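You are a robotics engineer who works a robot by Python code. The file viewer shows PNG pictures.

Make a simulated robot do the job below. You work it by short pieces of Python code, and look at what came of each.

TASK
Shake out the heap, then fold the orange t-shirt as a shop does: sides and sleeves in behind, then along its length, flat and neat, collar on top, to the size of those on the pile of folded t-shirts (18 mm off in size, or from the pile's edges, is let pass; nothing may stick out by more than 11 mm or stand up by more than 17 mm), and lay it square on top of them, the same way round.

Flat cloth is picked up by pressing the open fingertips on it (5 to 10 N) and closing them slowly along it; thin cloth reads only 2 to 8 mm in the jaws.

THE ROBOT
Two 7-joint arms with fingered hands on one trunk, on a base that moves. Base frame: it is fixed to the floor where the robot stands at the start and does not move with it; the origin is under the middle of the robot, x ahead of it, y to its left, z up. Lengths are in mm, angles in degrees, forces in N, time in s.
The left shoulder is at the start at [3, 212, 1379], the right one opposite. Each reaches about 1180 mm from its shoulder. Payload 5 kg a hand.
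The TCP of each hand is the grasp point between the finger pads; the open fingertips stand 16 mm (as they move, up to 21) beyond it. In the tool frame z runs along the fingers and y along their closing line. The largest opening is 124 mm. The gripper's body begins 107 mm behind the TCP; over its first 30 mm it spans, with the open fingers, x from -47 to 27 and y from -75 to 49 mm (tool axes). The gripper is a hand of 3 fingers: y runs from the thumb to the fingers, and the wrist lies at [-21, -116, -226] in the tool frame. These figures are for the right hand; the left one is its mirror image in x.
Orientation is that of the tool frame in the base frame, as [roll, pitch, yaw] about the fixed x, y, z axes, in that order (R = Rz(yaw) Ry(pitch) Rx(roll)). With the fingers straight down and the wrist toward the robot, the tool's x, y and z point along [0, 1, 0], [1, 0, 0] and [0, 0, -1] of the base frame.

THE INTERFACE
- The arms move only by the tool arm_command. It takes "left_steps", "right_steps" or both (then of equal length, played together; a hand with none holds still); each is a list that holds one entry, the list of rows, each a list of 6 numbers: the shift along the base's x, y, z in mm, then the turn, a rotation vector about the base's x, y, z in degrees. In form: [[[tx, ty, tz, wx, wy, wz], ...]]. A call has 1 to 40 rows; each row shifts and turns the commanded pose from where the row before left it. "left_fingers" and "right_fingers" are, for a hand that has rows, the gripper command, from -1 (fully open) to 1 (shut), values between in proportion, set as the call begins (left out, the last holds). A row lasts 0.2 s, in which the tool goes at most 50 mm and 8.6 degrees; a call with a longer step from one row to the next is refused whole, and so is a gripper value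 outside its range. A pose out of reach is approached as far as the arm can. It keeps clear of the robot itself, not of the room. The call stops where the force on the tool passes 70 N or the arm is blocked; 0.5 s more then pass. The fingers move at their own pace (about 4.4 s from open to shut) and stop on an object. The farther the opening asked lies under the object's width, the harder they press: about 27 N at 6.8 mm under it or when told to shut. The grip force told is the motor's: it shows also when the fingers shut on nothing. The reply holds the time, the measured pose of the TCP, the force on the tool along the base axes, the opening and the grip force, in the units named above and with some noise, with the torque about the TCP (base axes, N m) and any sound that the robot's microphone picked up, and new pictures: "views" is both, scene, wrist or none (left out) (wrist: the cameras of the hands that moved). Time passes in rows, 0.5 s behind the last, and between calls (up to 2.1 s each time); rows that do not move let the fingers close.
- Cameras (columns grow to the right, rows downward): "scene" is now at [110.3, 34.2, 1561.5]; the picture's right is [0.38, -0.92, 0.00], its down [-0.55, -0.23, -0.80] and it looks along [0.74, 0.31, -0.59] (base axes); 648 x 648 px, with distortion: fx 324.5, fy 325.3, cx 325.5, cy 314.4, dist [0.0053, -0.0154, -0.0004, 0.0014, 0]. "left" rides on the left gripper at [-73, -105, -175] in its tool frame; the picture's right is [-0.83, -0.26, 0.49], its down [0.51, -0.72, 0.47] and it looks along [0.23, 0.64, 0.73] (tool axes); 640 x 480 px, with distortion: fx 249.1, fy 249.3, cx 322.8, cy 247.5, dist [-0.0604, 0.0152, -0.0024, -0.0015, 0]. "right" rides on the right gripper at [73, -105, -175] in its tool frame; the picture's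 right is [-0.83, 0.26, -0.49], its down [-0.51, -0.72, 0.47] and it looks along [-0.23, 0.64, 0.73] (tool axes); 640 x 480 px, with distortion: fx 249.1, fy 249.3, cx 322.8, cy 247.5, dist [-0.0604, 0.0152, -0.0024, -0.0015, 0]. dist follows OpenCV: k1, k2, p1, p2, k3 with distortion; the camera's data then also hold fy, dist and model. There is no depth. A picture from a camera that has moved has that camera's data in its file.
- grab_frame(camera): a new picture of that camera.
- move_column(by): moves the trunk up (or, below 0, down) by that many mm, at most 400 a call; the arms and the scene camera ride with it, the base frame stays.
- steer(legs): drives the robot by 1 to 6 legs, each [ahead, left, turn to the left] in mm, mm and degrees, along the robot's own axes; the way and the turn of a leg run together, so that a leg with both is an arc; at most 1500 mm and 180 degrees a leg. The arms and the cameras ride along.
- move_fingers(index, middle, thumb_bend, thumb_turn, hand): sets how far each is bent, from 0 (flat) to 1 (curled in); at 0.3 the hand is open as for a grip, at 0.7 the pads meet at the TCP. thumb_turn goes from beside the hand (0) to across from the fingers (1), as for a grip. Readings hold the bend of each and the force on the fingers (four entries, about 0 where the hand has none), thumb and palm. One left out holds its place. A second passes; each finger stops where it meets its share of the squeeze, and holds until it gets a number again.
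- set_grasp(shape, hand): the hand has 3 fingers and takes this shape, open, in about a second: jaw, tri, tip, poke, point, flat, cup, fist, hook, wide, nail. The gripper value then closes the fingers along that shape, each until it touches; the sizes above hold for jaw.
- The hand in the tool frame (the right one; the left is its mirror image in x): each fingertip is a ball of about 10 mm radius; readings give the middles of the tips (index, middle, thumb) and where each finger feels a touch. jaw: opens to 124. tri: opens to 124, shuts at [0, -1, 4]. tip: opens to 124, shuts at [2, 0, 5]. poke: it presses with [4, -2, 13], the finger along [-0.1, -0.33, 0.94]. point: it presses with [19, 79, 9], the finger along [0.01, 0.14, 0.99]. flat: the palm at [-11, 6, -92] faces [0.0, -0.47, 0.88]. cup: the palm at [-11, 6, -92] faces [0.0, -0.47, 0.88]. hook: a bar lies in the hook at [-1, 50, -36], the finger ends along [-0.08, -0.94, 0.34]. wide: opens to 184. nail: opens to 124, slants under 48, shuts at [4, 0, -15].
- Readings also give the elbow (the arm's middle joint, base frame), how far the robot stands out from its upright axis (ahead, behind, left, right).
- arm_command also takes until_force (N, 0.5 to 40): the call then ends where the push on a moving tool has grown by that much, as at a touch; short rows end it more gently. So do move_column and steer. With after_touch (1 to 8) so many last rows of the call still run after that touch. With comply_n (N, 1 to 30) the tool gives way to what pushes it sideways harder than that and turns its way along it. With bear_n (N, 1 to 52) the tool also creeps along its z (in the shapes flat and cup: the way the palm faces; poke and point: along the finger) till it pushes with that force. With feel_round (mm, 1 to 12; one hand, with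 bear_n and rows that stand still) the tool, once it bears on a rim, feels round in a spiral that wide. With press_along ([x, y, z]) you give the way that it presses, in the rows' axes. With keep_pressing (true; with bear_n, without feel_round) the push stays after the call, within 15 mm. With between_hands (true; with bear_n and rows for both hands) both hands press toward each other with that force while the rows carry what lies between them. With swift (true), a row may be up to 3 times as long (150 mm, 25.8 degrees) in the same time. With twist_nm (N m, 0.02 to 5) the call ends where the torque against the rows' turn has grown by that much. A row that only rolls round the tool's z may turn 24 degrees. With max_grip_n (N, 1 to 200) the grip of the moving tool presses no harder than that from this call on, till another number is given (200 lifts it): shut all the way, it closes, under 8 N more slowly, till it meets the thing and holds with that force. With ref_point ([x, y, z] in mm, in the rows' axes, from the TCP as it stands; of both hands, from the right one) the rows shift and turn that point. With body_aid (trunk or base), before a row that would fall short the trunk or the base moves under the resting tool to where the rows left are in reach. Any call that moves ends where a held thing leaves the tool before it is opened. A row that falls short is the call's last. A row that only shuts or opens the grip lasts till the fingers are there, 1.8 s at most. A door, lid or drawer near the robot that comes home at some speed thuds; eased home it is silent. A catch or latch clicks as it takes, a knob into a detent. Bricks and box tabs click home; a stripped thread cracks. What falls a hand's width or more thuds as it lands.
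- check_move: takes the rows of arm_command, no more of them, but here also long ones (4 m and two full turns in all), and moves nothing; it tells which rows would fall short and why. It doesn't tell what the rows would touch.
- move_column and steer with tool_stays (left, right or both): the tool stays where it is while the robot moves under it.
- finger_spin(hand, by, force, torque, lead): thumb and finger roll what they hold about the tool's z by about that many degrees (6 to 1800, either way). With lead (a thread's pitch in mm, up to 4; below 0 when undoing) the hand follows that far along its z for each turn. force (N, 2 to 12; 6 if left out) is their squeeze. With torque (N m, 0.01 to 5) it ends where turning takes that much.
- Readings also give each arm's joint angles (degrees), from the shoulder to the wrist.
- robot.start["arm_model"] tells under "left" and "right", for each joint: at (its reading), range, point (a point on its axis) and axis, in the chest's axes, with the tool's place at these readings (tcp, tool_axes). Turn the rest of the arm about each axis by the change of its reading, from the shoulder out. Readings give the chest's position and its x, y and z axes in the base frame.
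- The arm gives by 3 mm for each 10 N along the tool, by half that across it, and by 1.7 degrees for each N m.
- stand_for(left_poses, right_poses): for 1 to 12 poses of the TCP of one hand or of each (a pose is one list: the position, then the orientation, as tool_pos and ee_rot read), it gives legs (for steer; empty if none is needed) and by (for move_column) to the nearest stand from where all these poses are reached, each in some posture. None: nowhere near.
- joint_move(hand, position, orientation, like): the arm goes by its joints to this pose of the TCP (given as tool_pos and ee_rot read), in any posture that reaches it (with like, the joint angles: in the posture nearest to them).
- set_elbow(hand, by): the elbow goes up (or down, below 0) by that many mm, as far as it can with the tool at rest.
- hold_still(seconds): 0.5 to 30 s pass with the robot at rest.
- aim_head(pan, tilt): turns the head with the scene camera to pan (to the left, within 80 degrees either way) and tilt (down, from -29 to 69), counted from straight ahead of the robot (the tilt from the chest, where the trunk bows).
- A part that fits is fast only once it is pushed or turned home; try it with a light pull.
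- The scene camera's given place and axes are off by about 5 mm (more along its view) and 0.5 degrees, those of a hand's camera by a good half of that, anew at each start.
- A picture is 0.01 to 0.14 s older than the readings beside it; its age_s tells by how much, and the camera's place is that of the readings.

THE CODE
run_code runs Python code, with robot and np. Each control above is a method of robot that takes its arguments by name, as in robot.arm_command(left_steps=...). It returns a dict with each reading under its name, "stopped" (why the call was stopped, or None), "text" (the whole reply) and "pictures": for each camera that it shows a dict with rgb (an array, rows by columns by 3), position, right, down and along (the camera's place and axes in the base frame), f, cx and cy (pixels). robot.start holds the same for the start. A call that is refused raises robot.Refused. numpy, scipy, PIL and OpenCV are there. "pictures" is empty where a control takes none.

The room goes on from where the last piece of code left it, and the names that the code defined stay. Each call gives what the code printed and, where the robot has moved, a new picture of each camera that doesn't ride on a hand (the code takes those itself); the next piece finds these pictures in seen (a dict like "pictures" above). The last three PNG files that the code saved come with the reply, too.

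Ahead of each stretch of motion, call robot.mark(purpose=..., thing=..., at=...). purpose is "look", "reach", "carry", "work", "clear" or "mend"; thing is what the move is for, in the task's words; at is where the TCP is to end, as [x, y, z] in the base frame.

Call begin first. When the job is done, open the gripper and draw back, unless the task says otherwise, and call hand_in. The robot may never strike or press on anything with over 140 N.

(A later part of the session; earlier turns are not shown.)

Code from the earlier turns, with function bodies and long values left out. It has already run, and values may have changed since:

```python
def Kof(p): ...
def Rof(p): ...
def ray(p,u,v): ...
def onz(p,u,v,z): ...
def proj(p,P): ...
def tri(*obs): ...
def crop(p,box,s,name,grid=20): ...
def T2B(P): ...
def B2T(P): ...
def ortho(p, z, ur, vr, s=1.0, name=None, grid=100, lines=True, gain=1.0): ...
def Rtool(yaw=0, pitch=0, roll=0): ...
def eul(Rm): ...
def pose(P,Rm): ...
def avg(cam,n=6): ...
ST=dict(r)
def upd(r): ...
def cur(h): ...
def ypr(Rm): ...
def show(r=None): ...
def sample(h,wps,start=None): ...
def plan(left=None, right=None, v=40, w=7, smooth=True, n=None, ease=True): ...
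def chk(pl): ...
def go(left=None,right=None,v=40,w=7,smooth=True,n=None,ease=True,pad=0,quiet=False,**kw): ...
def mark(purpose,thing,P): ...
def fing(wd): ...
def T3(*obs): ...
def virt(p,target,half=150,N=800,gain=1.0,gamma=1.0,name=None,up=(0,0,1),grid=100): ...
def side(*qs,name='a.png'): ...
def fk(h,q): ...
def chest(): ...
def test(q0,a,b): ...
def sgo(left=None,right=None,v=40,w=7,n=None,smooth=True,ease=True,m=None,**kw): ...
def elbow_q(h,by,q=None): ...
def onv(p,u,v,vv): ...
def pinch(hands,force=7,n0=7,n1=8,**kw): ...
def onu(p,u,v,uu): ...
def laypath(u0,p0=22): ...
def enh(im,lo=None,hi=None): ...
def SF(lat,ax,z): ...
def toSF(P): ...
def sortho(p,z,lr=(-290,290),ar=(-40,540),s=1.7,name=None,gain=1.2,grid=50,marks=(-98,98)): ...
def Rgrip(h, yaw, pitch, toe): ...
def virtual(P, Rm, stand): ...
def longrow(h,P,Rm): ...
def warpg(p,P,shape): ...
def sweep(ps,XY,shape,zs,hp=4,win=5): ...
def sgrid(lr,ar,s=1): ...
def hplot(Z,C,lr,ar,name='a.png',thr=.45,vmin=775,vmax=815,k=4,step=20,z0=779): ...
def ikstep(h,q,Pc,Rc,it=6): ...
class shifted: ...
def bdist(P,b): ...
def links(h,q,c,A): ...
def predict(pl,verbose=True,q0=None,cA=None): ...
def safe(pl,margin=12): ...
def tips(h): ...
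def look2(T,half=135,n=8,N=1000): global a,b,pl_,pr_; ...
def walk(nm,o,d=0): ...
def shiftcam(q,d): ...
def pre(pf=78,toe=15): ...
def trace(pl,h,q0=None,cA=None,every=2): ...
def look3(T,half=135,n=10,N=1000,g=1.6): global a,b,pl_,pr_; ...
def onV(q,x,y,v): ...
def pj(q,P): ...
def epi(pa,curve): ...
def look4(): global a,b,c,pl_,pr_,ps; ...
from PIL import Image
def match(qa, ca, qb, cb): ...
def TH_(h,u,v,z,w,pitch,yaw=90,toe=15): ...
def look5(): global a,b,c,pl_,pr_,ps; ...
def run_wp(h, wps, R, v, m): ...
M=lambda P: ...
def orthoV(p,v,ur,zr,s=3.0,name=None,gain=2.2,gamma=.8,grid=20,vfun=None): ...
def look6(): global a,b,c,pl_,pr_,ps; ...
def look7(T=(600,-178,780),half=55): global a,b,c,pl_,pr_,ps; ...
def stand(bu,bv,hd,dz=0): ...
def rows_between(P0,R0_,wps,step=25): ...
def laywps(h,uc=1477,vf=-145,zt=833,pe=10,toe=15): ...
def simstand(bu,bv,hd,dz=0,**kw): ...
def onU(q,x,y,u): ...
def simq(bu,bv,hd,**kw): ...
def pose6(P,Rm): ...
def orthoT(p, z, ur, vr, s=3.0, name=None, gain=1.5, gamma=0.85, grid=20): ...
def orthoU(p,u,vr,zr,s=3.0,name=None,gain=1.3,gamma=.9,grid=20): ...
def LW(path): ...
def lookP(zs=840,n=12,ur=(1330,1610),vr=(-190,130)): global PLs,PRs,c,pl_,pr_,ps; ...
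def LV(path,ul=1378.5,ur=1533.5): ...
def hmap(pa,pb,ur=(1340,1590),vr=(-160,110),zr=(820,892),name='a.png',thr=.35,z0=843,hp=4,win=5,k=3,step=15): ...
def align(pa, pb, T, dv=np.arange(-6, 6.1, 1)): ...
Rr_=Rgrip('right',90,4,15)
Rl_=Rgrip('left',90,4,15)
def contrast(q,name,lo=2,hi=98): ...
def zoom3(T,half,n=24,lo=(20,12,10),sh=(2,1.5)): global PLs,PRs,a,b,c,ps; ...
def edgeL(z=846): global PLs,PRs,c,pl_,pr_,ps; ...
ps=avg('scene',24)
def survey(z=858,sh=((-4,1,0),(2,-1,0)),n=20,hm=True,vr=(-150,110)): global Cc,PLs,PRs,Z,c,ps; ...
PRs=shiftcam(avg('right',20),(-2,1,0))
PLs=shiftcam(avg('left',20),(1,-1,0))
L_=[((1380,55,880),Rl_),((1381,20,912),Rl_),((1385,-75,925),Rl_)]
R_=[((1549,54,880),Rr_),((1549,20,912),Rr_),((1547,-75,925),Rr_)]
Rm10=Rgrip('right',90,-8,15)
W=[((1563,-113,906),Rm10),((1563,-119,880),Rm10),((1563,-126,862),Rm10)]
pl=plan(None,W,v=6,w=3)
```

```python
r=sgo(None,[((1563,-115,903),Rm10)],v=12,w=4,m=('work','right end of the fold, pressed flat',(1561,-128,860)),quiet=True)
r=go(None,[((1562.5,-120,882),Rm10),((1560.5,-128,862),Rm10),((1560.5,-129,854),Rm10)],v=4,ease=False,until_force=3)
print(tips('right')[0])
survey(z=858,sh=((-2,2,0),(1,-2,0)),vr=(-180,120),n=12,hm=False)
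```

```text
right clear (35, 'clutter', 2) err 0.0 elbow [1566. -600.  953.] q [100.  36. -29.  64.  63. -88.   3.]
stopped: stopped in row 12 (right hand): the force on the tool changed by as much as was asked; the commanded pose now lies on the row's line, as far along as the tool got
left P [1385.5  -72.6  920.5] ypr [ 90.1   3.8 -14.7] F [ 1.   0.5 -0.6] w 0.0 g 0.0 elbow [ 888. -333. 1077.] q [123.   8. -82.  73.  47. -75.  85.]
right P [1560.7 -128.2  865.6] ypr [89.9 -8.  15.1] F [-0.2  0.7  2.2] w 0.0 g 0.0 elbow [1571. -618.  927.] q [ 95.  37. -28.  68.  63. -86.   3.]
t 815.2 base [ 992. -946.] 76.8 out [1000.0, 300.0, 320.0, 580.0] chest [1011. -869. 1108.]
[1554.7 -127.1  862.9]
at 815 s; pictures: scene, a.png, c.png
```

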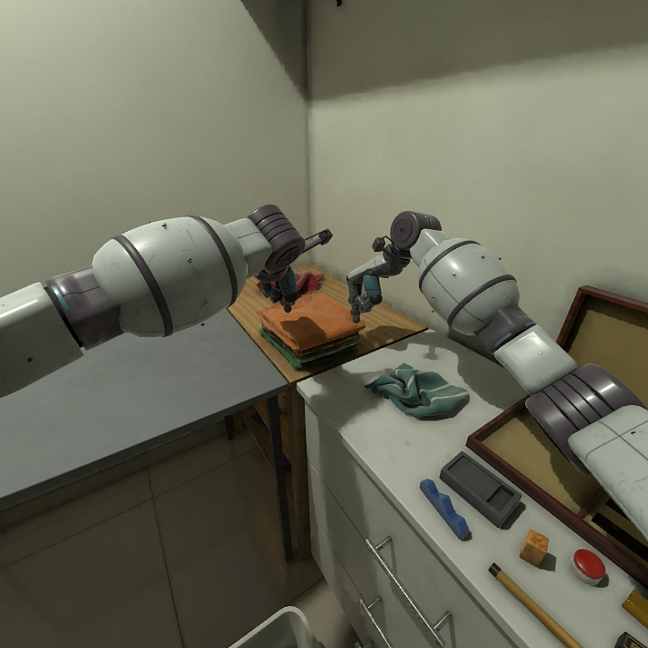

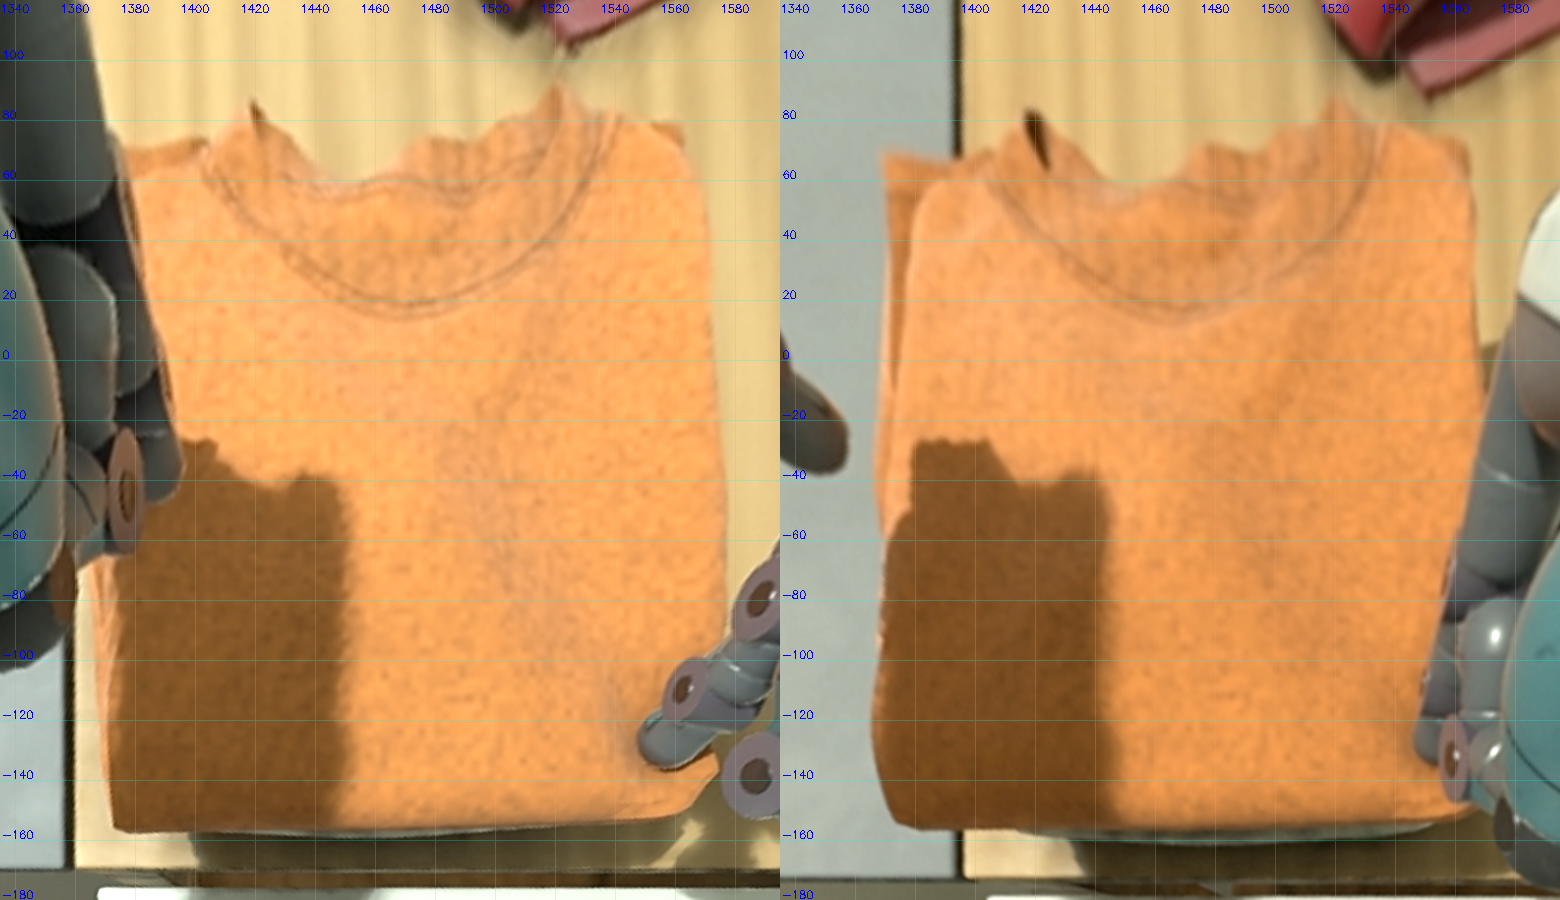

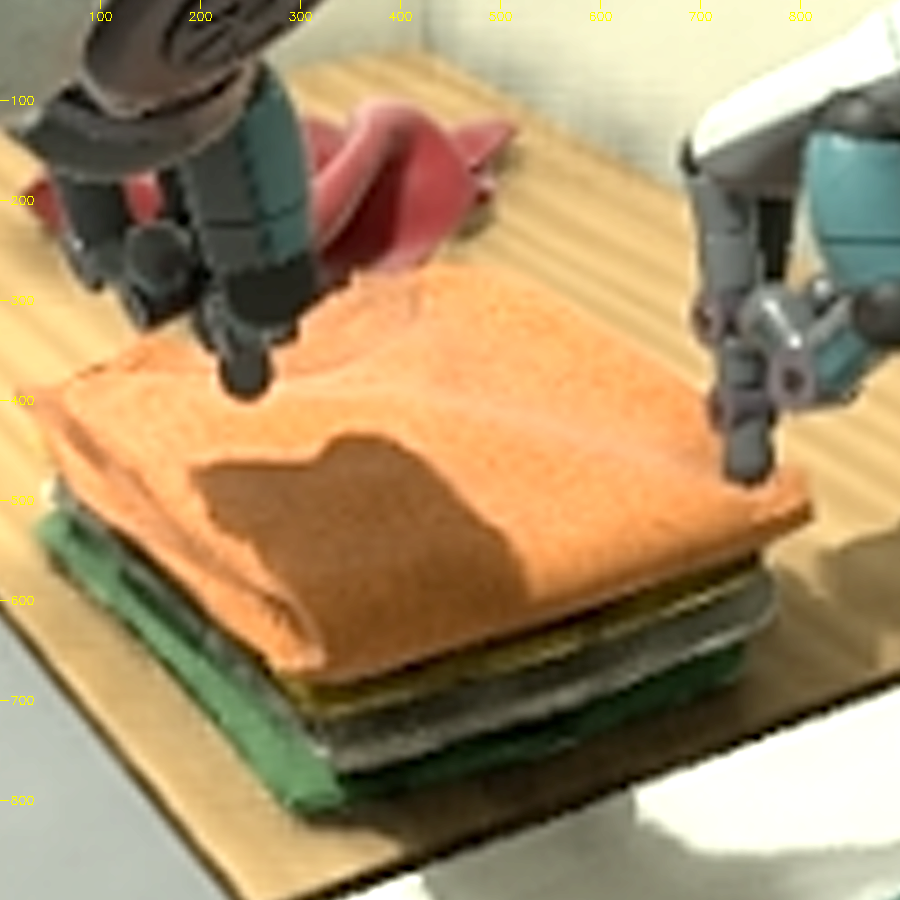

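```python
r=go(None,[((1560.7,-128.5,861.5),Rm10)],v=2,ease=False,pad=5)
r=sgo(None,[((1560.7,-128,880),Rm10),((1560,-122,925),Rm10)],v=7,w=3,pad=2,m=('clear','fold of the orange t-shirt',(1560,-122,925)))
survey(z=858,sh=((-2,2,0),(1,-2,0)),vr=(-180,120),n=24)
```

```text
stopped: None
left P [1385.3  -72.7  920.8] ypr [ 90.1   3.8 -14.7] F [ 1.   0.3 -0.8] w 0.0 g 0.0 elbow [ 888. -333. 1077.] q [123.   8. -82.  73.  47. -75.  85.]
right P [1560.4 -127.8  863.5] ypr [89.9 -7.8 14.9] F [0.3 1.4 6.5] w 0.0 g 0.0 elbow [1570. -619.  926.] q [ 95.  37. -28.  68.  63. -86.   3.]
t 817.2 base [ 992. -946.] 76.9 out [1000.0, 300.0, 320.0, 580.0] chest [1011. -869. 1108.]
right clear (22, 'clutter', 2) err 0.0 elbow [1569. -600.  960.] q [101.  37. -28.  66.  63. -90.   4.]
stopped: None
left P [1385.7  -72.4  920.4] ypr [ 90.1   3.8 -14.7] F [ 0.9  0.5 -0.6] w 0.0 g 0.1 elbow [ 888. -333. 1077.] q [123.   8. -82.  73.  47. -75.  85.]
right P [1560.1 -122.2  921.9] ypr [90.  -8.  14.9] F [-0.8 -0.1  0.3] w 0.0 g 0.0 elbow [1569. -601.  956.] q [100.  36. -28.  66.  63. -90.   4.]
t 820.0 base [ 992. -946.] 76.8 out [1010.0, 300.0, 320.0, 580.0] chest [1011. -869. 1108.]
[0.37 0.48 0.66 0.77 0.75 0.59 0.43]
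at 820 s; pictures: scene, a.png, b.png, c.png
```

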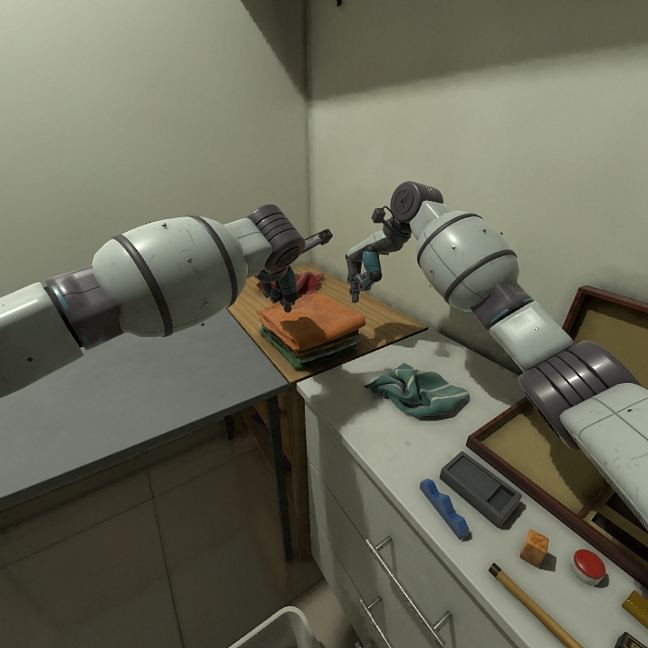

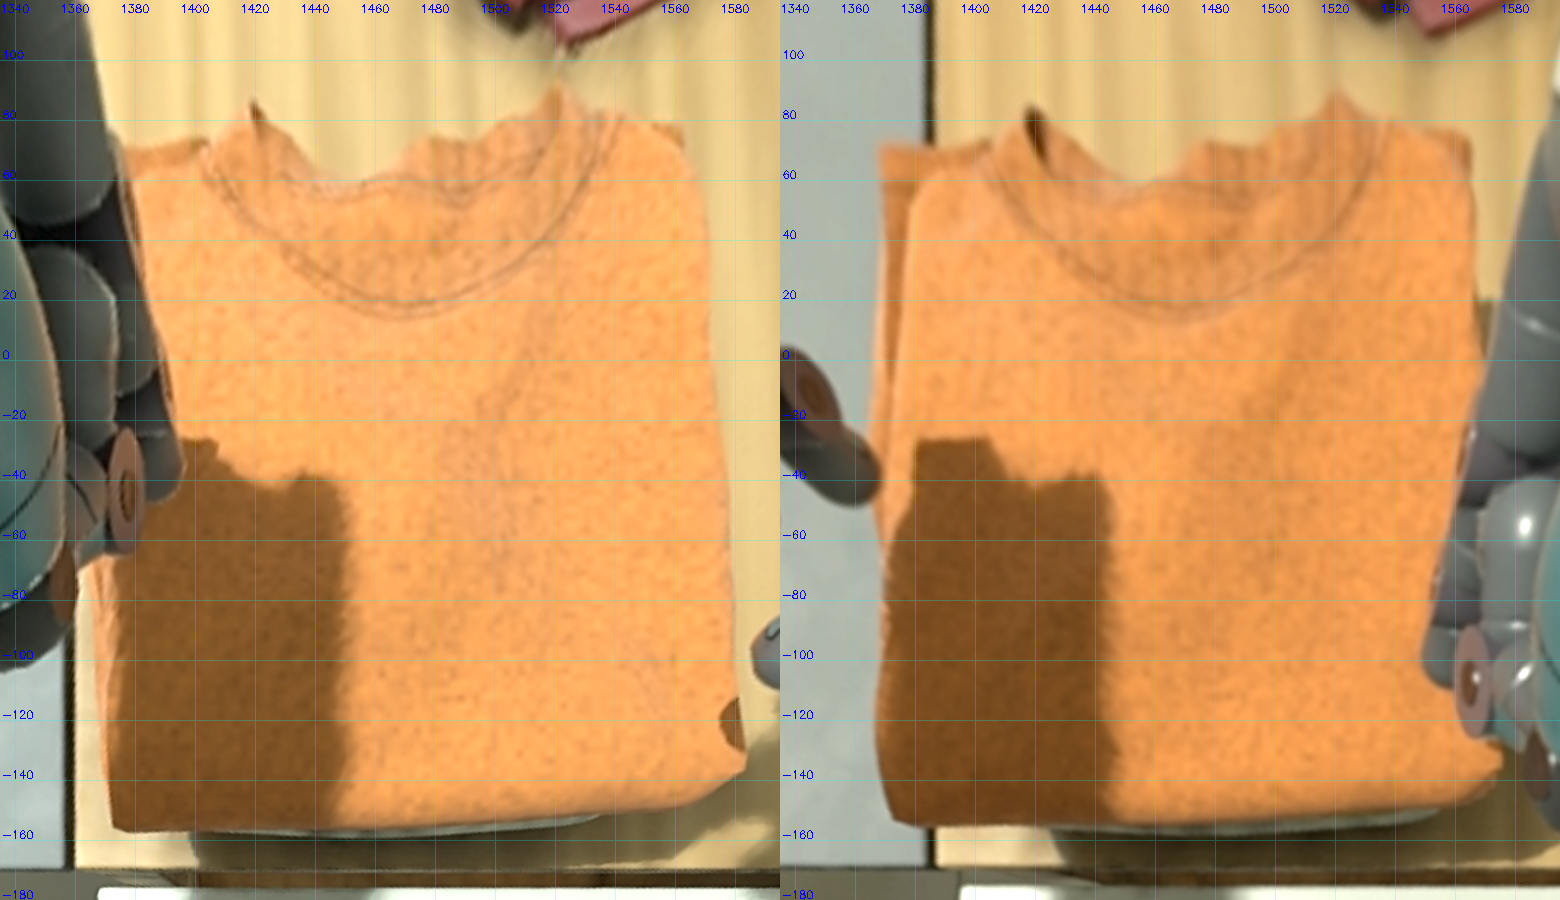

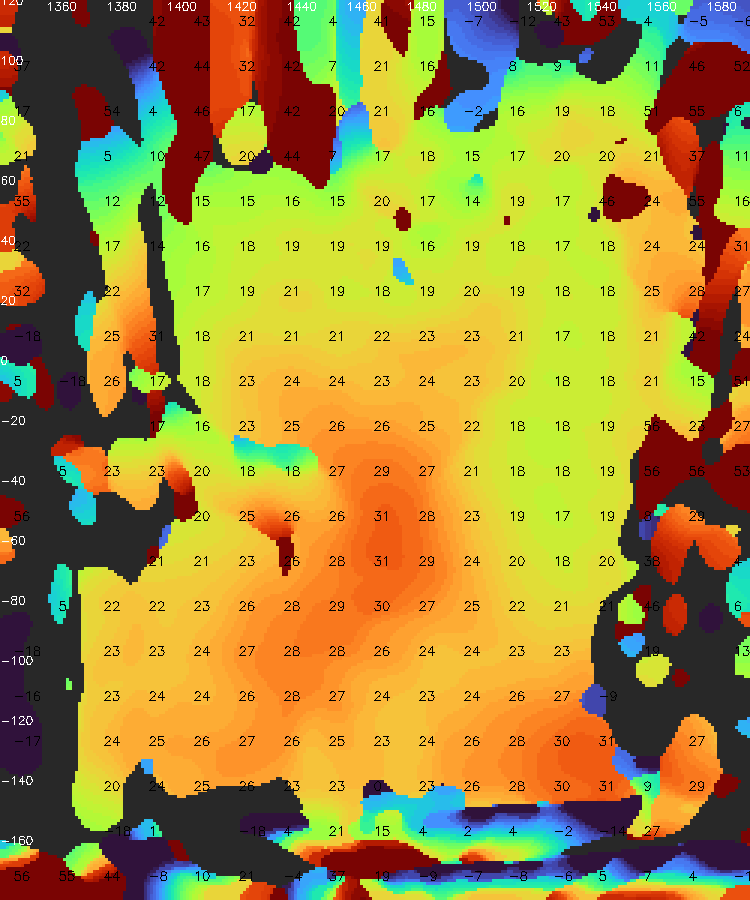

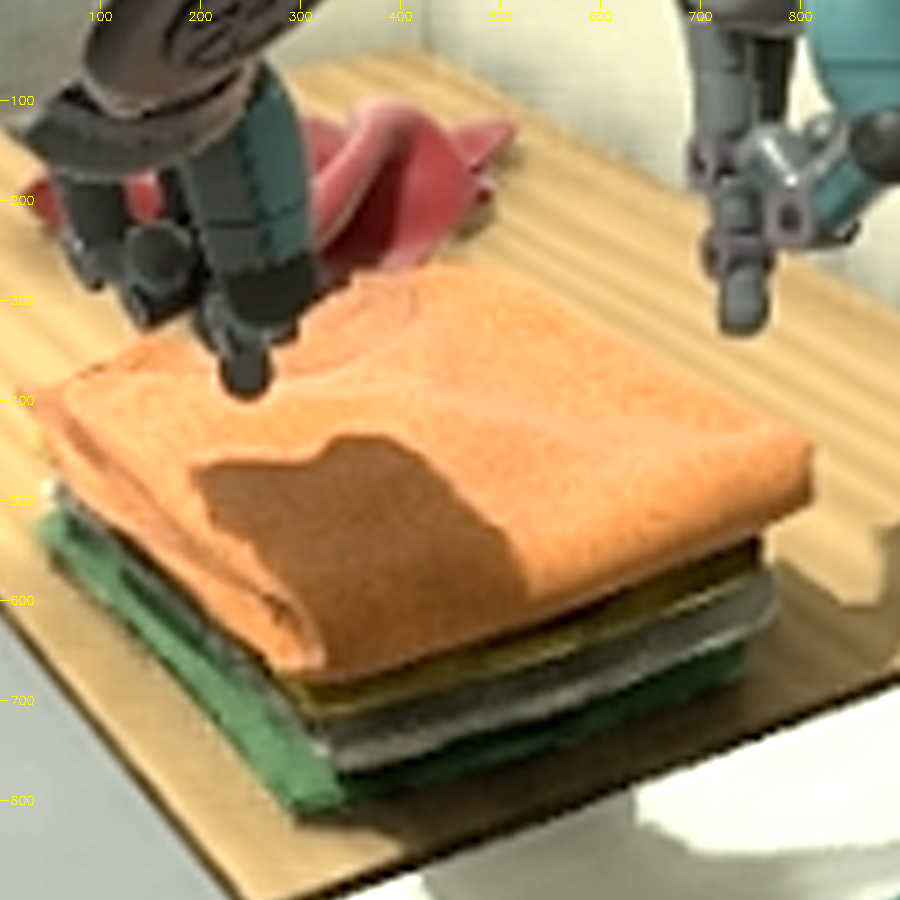

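```python
PR11,PL11,PS11=PRs,PLs,ps
r=sgo([((1325,5,930),Rl_)],None,v=20,w=3,pad=2,m=('look','left edge of the orange t-shirt',(1325,5,930)))
PLs=shiftcam(avg('left',30),(1,-2,0));ps=avg('scene',36);PL12=PLs;PS12=ps
print(B2T(PLs['position']))
Image.fromarray(np.hstack([orthoT(PLs,848,(1335,1455),(-150,110),s=4,gain=1.4,grid=10),orthoT(PR11,848,(1335,1455),(-150,110),s=4,gain=1.6,grid=10)])).save('a.png')
orthoT(PLs,858,(1335,1595),(-170,120),s=3,gain=1.4,name='b.png')
c=virt(ps,(1400,-20,850),half=120,N=900,gain=1.8,gamma=.9,name='c.png')
```

```text
left clear (143, 'pile', 10) err 0.0 elbow [ 855. -328. 1081.] q [123.  12. -80.  66.  50. -70.  76.]
stopped: None
left P [1325.3    4.9  930. ] ypr [ 90.1   4.1 -14.9] F [ 0.8  0.4 -0.8] w 0.0 g 0.0 elbow [ 856. -328. 1080.] q [123.  12. -80.  66.  50. -70.  76.]
right P [1560.3 -122.3  921.9] ypr [90.  -8.  14.9] F [-0.5  0.1  0.3] w 0.0 g 0.0 elbow [1569. -600.  956.] q [100.  36. -28.  66.  63. -90.   4.]
t 821.9 base [ 992. -946.] 76.8 out [1050.0, 300.0, 360.0, 580.0] chest [1011. -869. 1108.]
[1352.52978942 -115.29972777 1110.4       ]
at 822 s; pictures: scene, a.png, b.png, c.png
```

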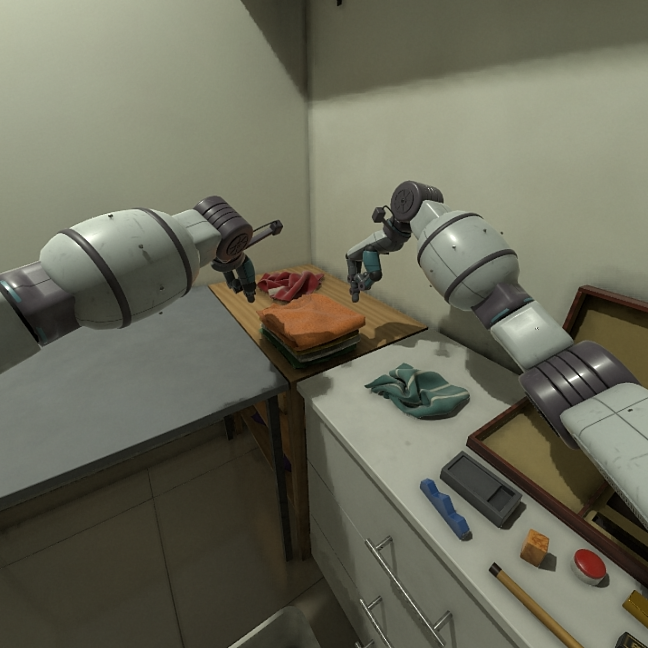

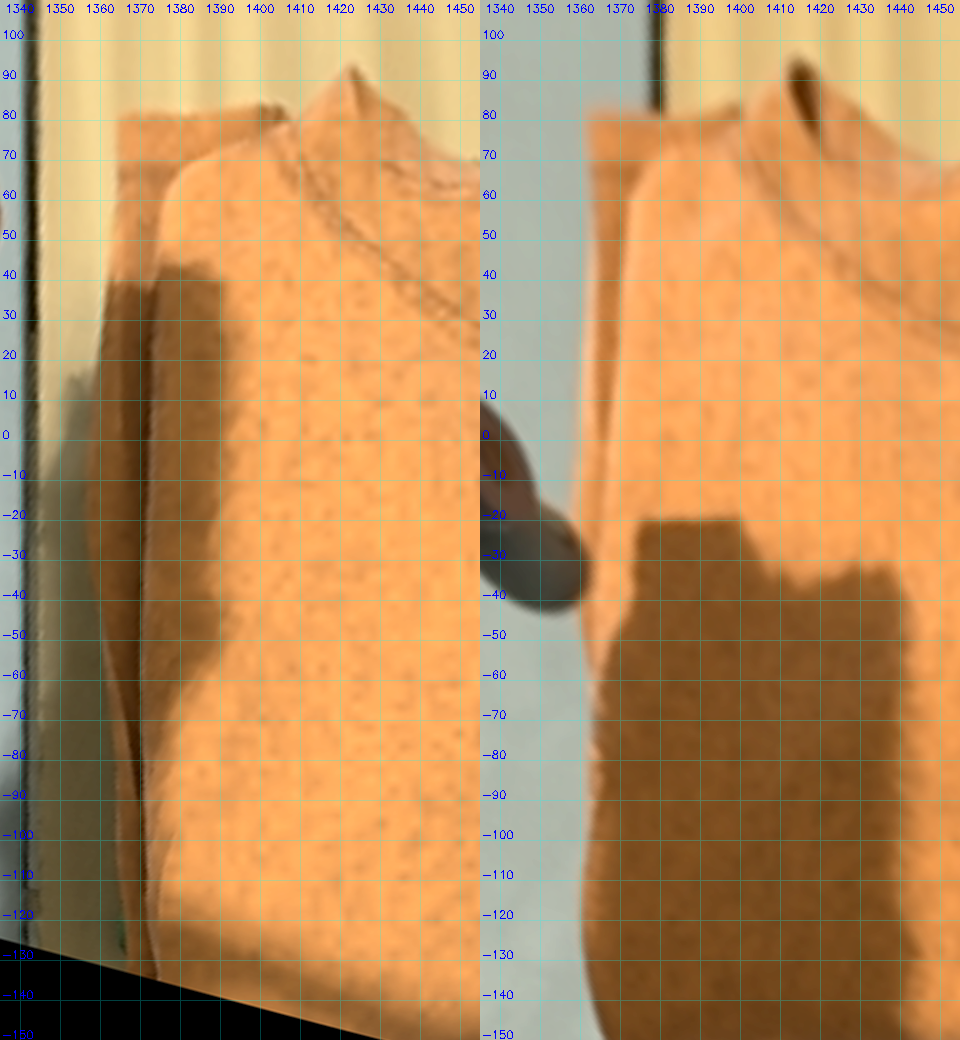

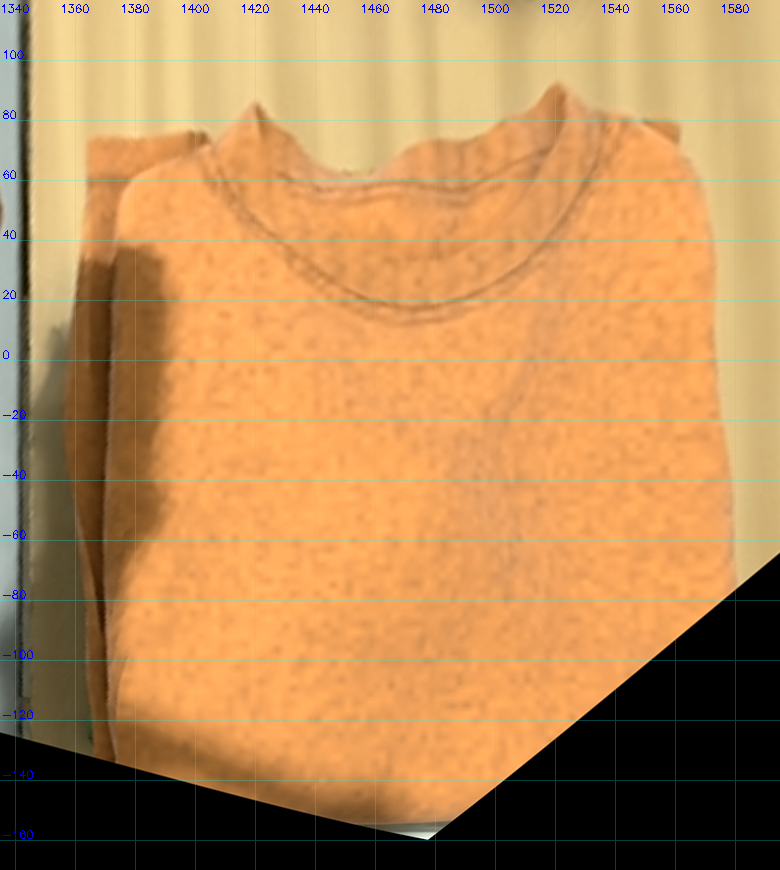

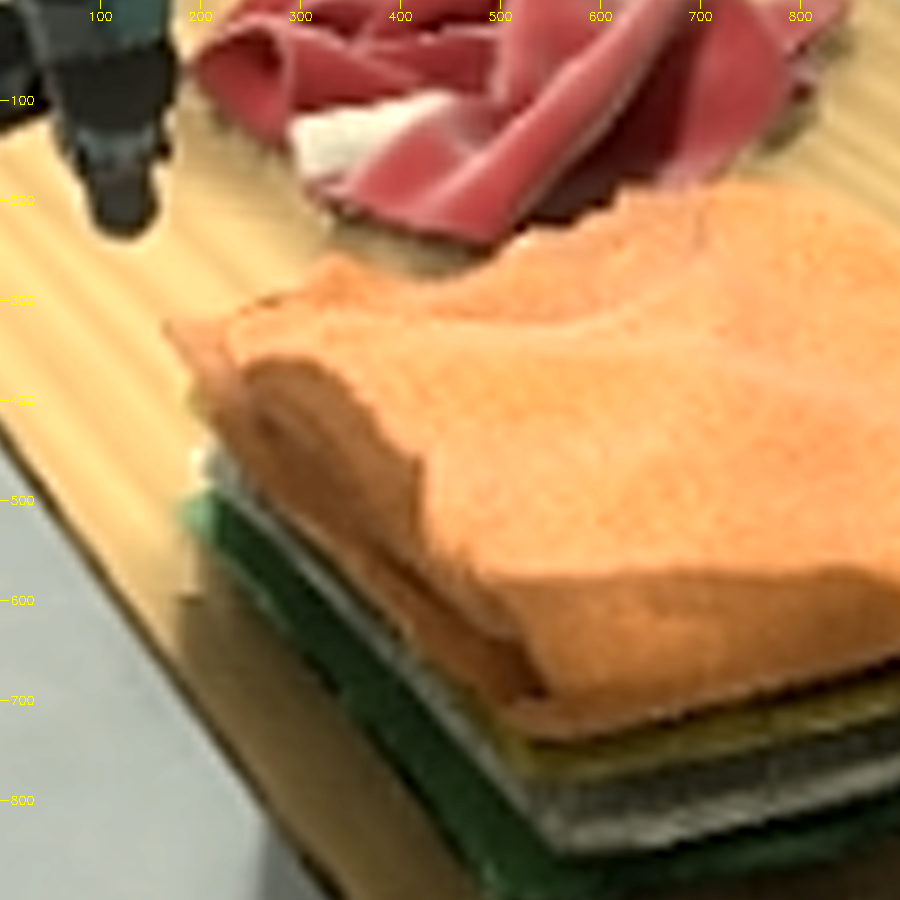

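```python
L35=Rgrip('left',90,4,35)
r=sgo([((1345,-12,890),Rgrip('left',90,4,30)),((1352.5,-14.5,872),L35)],None,v=14,w=4,m=('reach','bulge of the hem at the left side',(1353,-14.5,853)),quiet=True)
r=go([((1353,-14.5,852.5),L35)],None,v=3,ease=False,until_force=2)
print(tips('left')[0]);P0=cur('left')[0]
def edge2(name):
    global PLs,PRs,ps
    PLs=shiftcam(avg('left',12),(1,-2,0));PRs=shiftcam(avg('right',12),(-2,2,0));ps=avg('scene',24)
    q=virt(ps,(1385,-10,850),half=75,N=800,gain=2.2,gamma=.8)
    im=np.hstack([orthoT(PLs,850,(1335,1455),(-110,90),s=4,gain=1.7,gamma=.8,grid=10),orthoT(PRs,850,(1335,1455),(-110,90),s=4,gain=1.8,gamma=.8,grid=10),q['im']])
    Image.fromarray(im).save(name)
edge2('a.png')
mark('work','bulge of the hem, tucked in',P0+[11,0,0])
r=go([((P0[0]+11,-14.5,max(P0[2],852.5)),L35)],None,v=2.2,ease=False,pad=2);print(tips('left')[0])
edge2('b.png')
```

```text
left clear (100, 'pile', 10) err 0.0 elbow [ 808. -335.  999.] q [113.  17. -76.  75.  43. -53.  89.]
stopped: stopped in row 7 (left hand): the force on the tool changed by as much as was asked; the commanded pose now lies on the row's line, as far along as the tool got
left P [1352.   -14.6  853.3] ypr [ 90.    3.6 -35. ] F [0.9 0.2 0.1] w 0.0 g 0.1 elbow [ 809. -338.  987.] q [111.  17. -76.  74.  42. -53.  89.]
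right P [1560.1 -122.4  922. ] ypr [90.  -8.  14.9] F [-0.4  0.   0.4] w 0.0 g 0.0 elbow [1569. -601.  956.] q [100.  36. -28.  66.  63. -90.   4.]
t 826.1 base [ 992. -946.] 76.8 out [1030.0, 300.0, 410.0, 580.0] chest [1011. -869. 1108.]
[1357.   -13.2  852.4]
stopped: None
left P [1363.4  -14.4  853.6] ypr [ 90.    4.  -35.3] F [-0.1  0.1  0.5] w 0.0 g 0.1 elbow [ 820. -339.  986.] q [111.  15. -76.  73.  41. -52.  89.]
right P [1560.  -122.4  922.2] ypr [90.  -8.  14.9] F [-0.4  0.2  0.5] w 0.0 g 0.0 elbow [1569. -601.  956.] q [100.  36. -28.  66.  63. -90.   4.]
t 827.9 base [ 992. -946.] 76.8 out [1040.0, 300.0, 400.0, 580.0] chest [1011. -869. 1109.]
[1368.3  -13.   852.7]
at 828 s; pictures: scene, a.png, b.png
```

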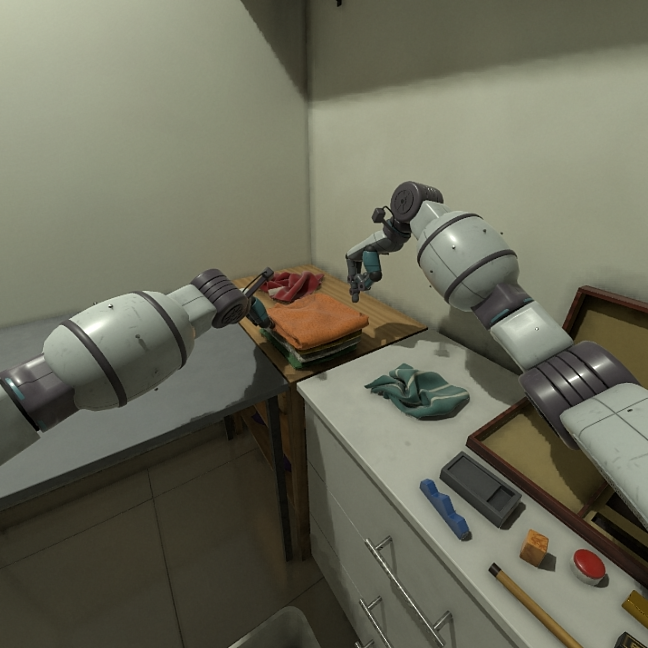

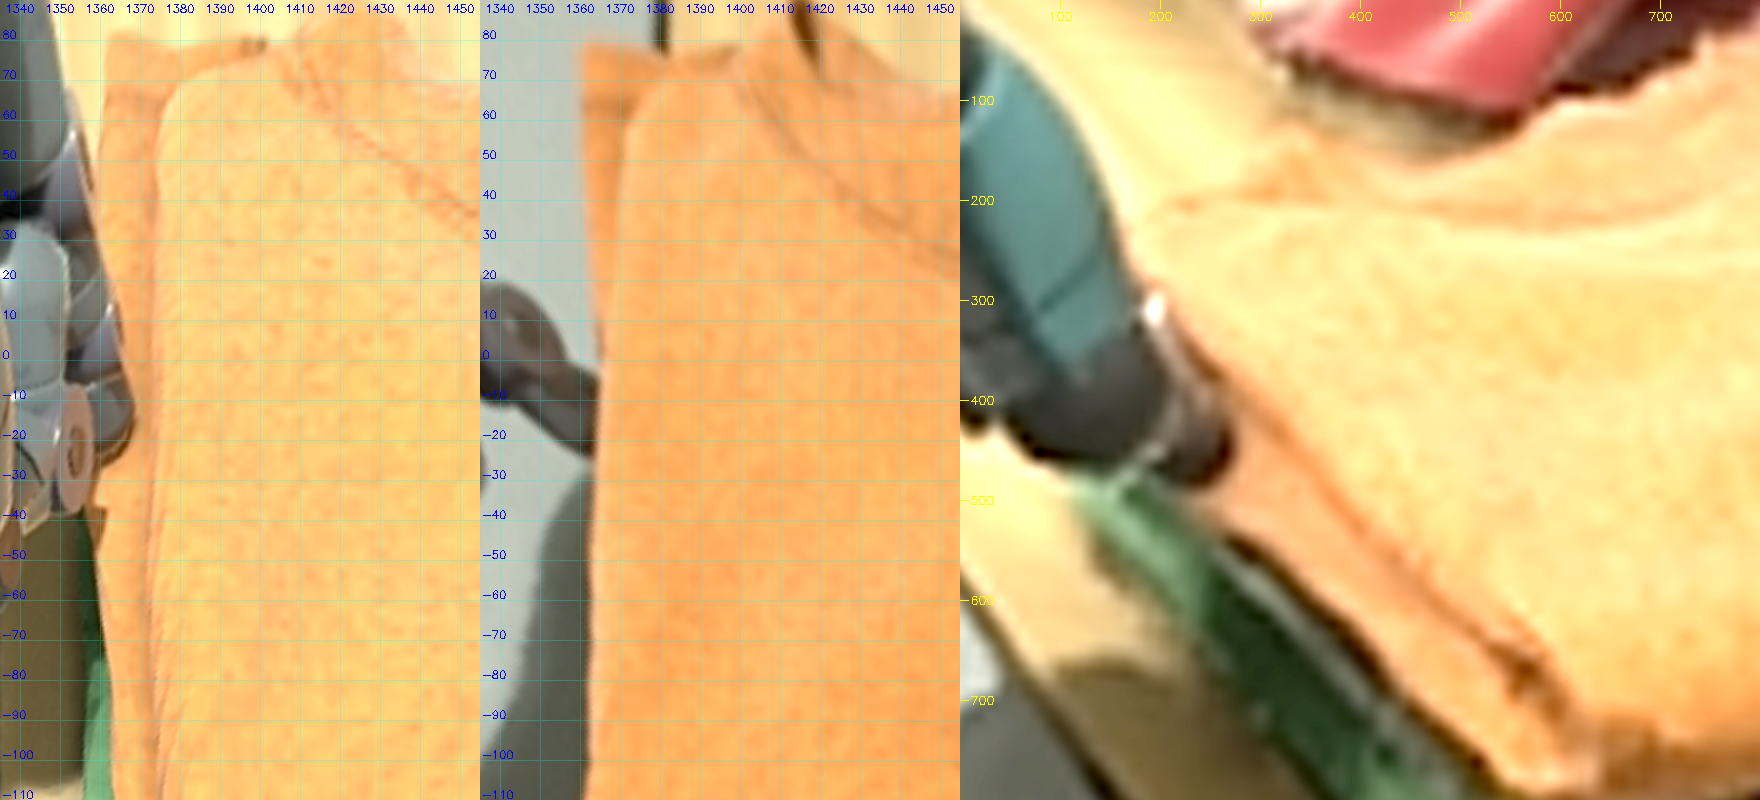

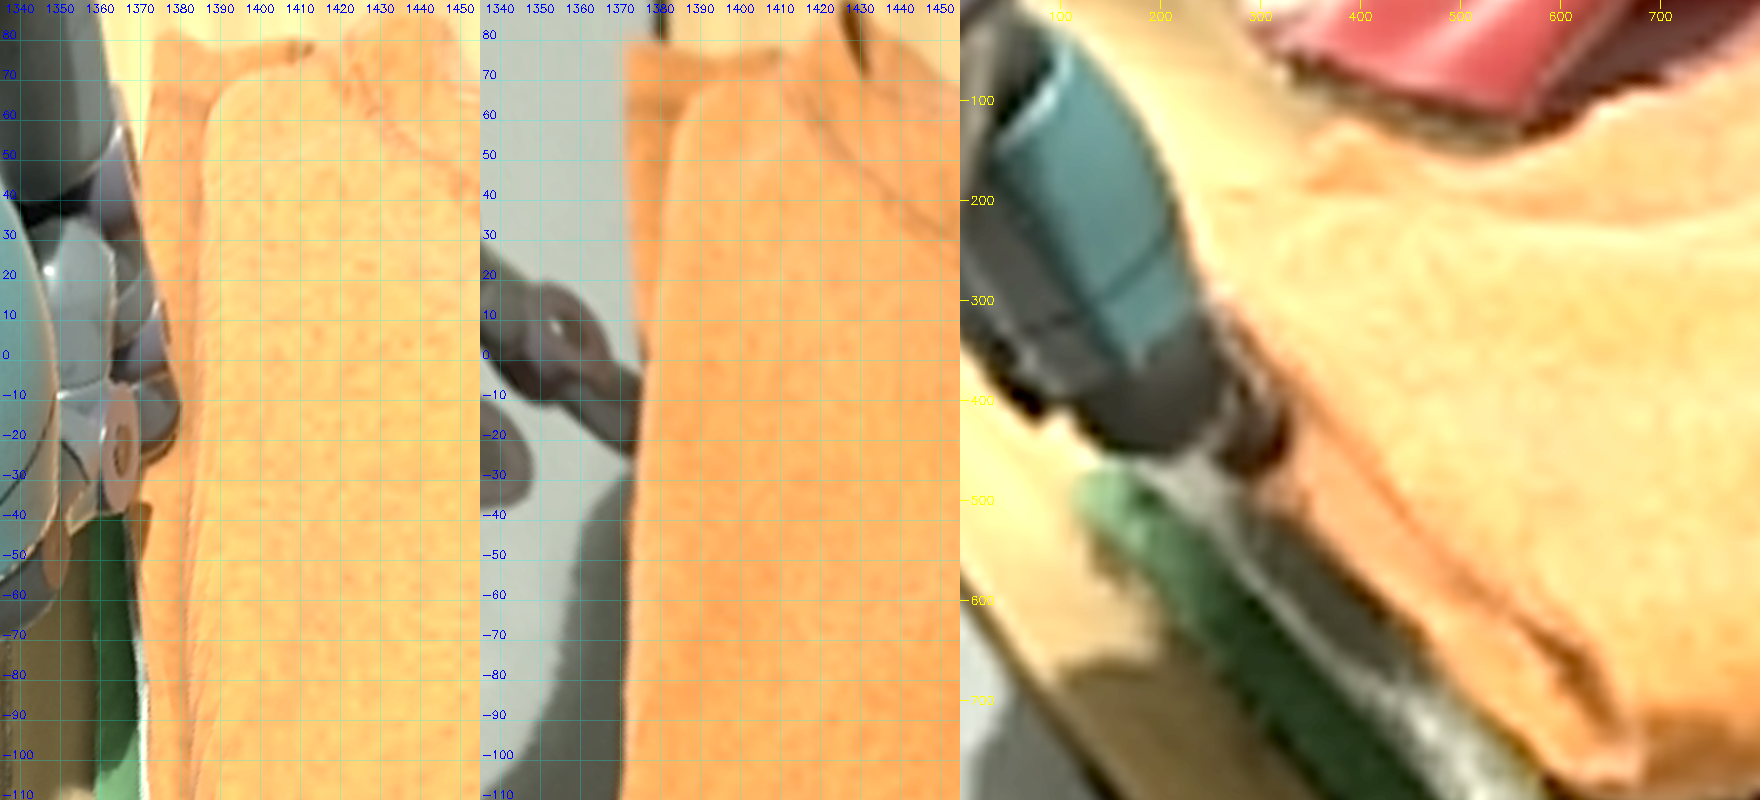

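```python
L25=Rgrip('left',90,6,25);R12=Rgrip('right',90,12,15)
L_=[((1360,-14,878),L35),((1366,35,888),Rgrip('left',90,5,30)),((1374,72,880),L25)]
R_=[((1558,-80,922),Rgrip('right',90,-3,15)),((1552,0,905),Rgrip('right',90,7,15)),((1548,48,886),R12)]
r=sgo(L_,R_,v=20,w=4,pad=2,m=('mend','left hem corner of the orange t-shirt',(1374,72,855)))
print(tips('left')[0],tips('right')[0])
survey(z=852,sh=((-2,1,0),(1,-1,0)),vr=(-100,130),n=14,hm=False)
a=virt(PRs,(1395,65,852),half=55,N=900,gain=2,gamma=.8,up=(0,1,0),name='b.png')
t=tips('left')[0];print(pj(a,t+[1,-1,0]))
```

```text
left clear (83, 'pile', 10) err 0.0 elbow [ 914. -341. 1041.] q [118.   4. -77.  48.  49. -52.  72.]
right clear (39, 'lid', 4) err 0.0 elbow [1489. -521.  978.] q [106.  23. -26.  40.  61. -62. -15.]
stopped: None
left P [1374.    71.9  878.8] ypr [ 89.8   6.1 -24.7] F [ 1.3  0.2 -0.7] w 0.0 g 0.1 elbow [ 914. -340. 1041.] q [118.   4. -78.  48.  49. -52.  72.]
right P [1547.6   48.1  885.8] ypr [90.  11.8 15. ] F [-0.5  0.1  0.4] w 0.0 g 0.2 elbow [1487. -519.  978.] q [106.  23. -25.  40.  60. -62. -16.]
t 830.7 base [ 992. -946.] 76.8 out [1150.0, 300.0, 300.0, 520.0] chest [1011. -869. 1108.]
[1379.8   72.9  877.4] [1542.2   51.   883.4]
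[234.26073643 337.3729386 ]
at 831 s; pictures: scene, a.png, c.png, b.png
```

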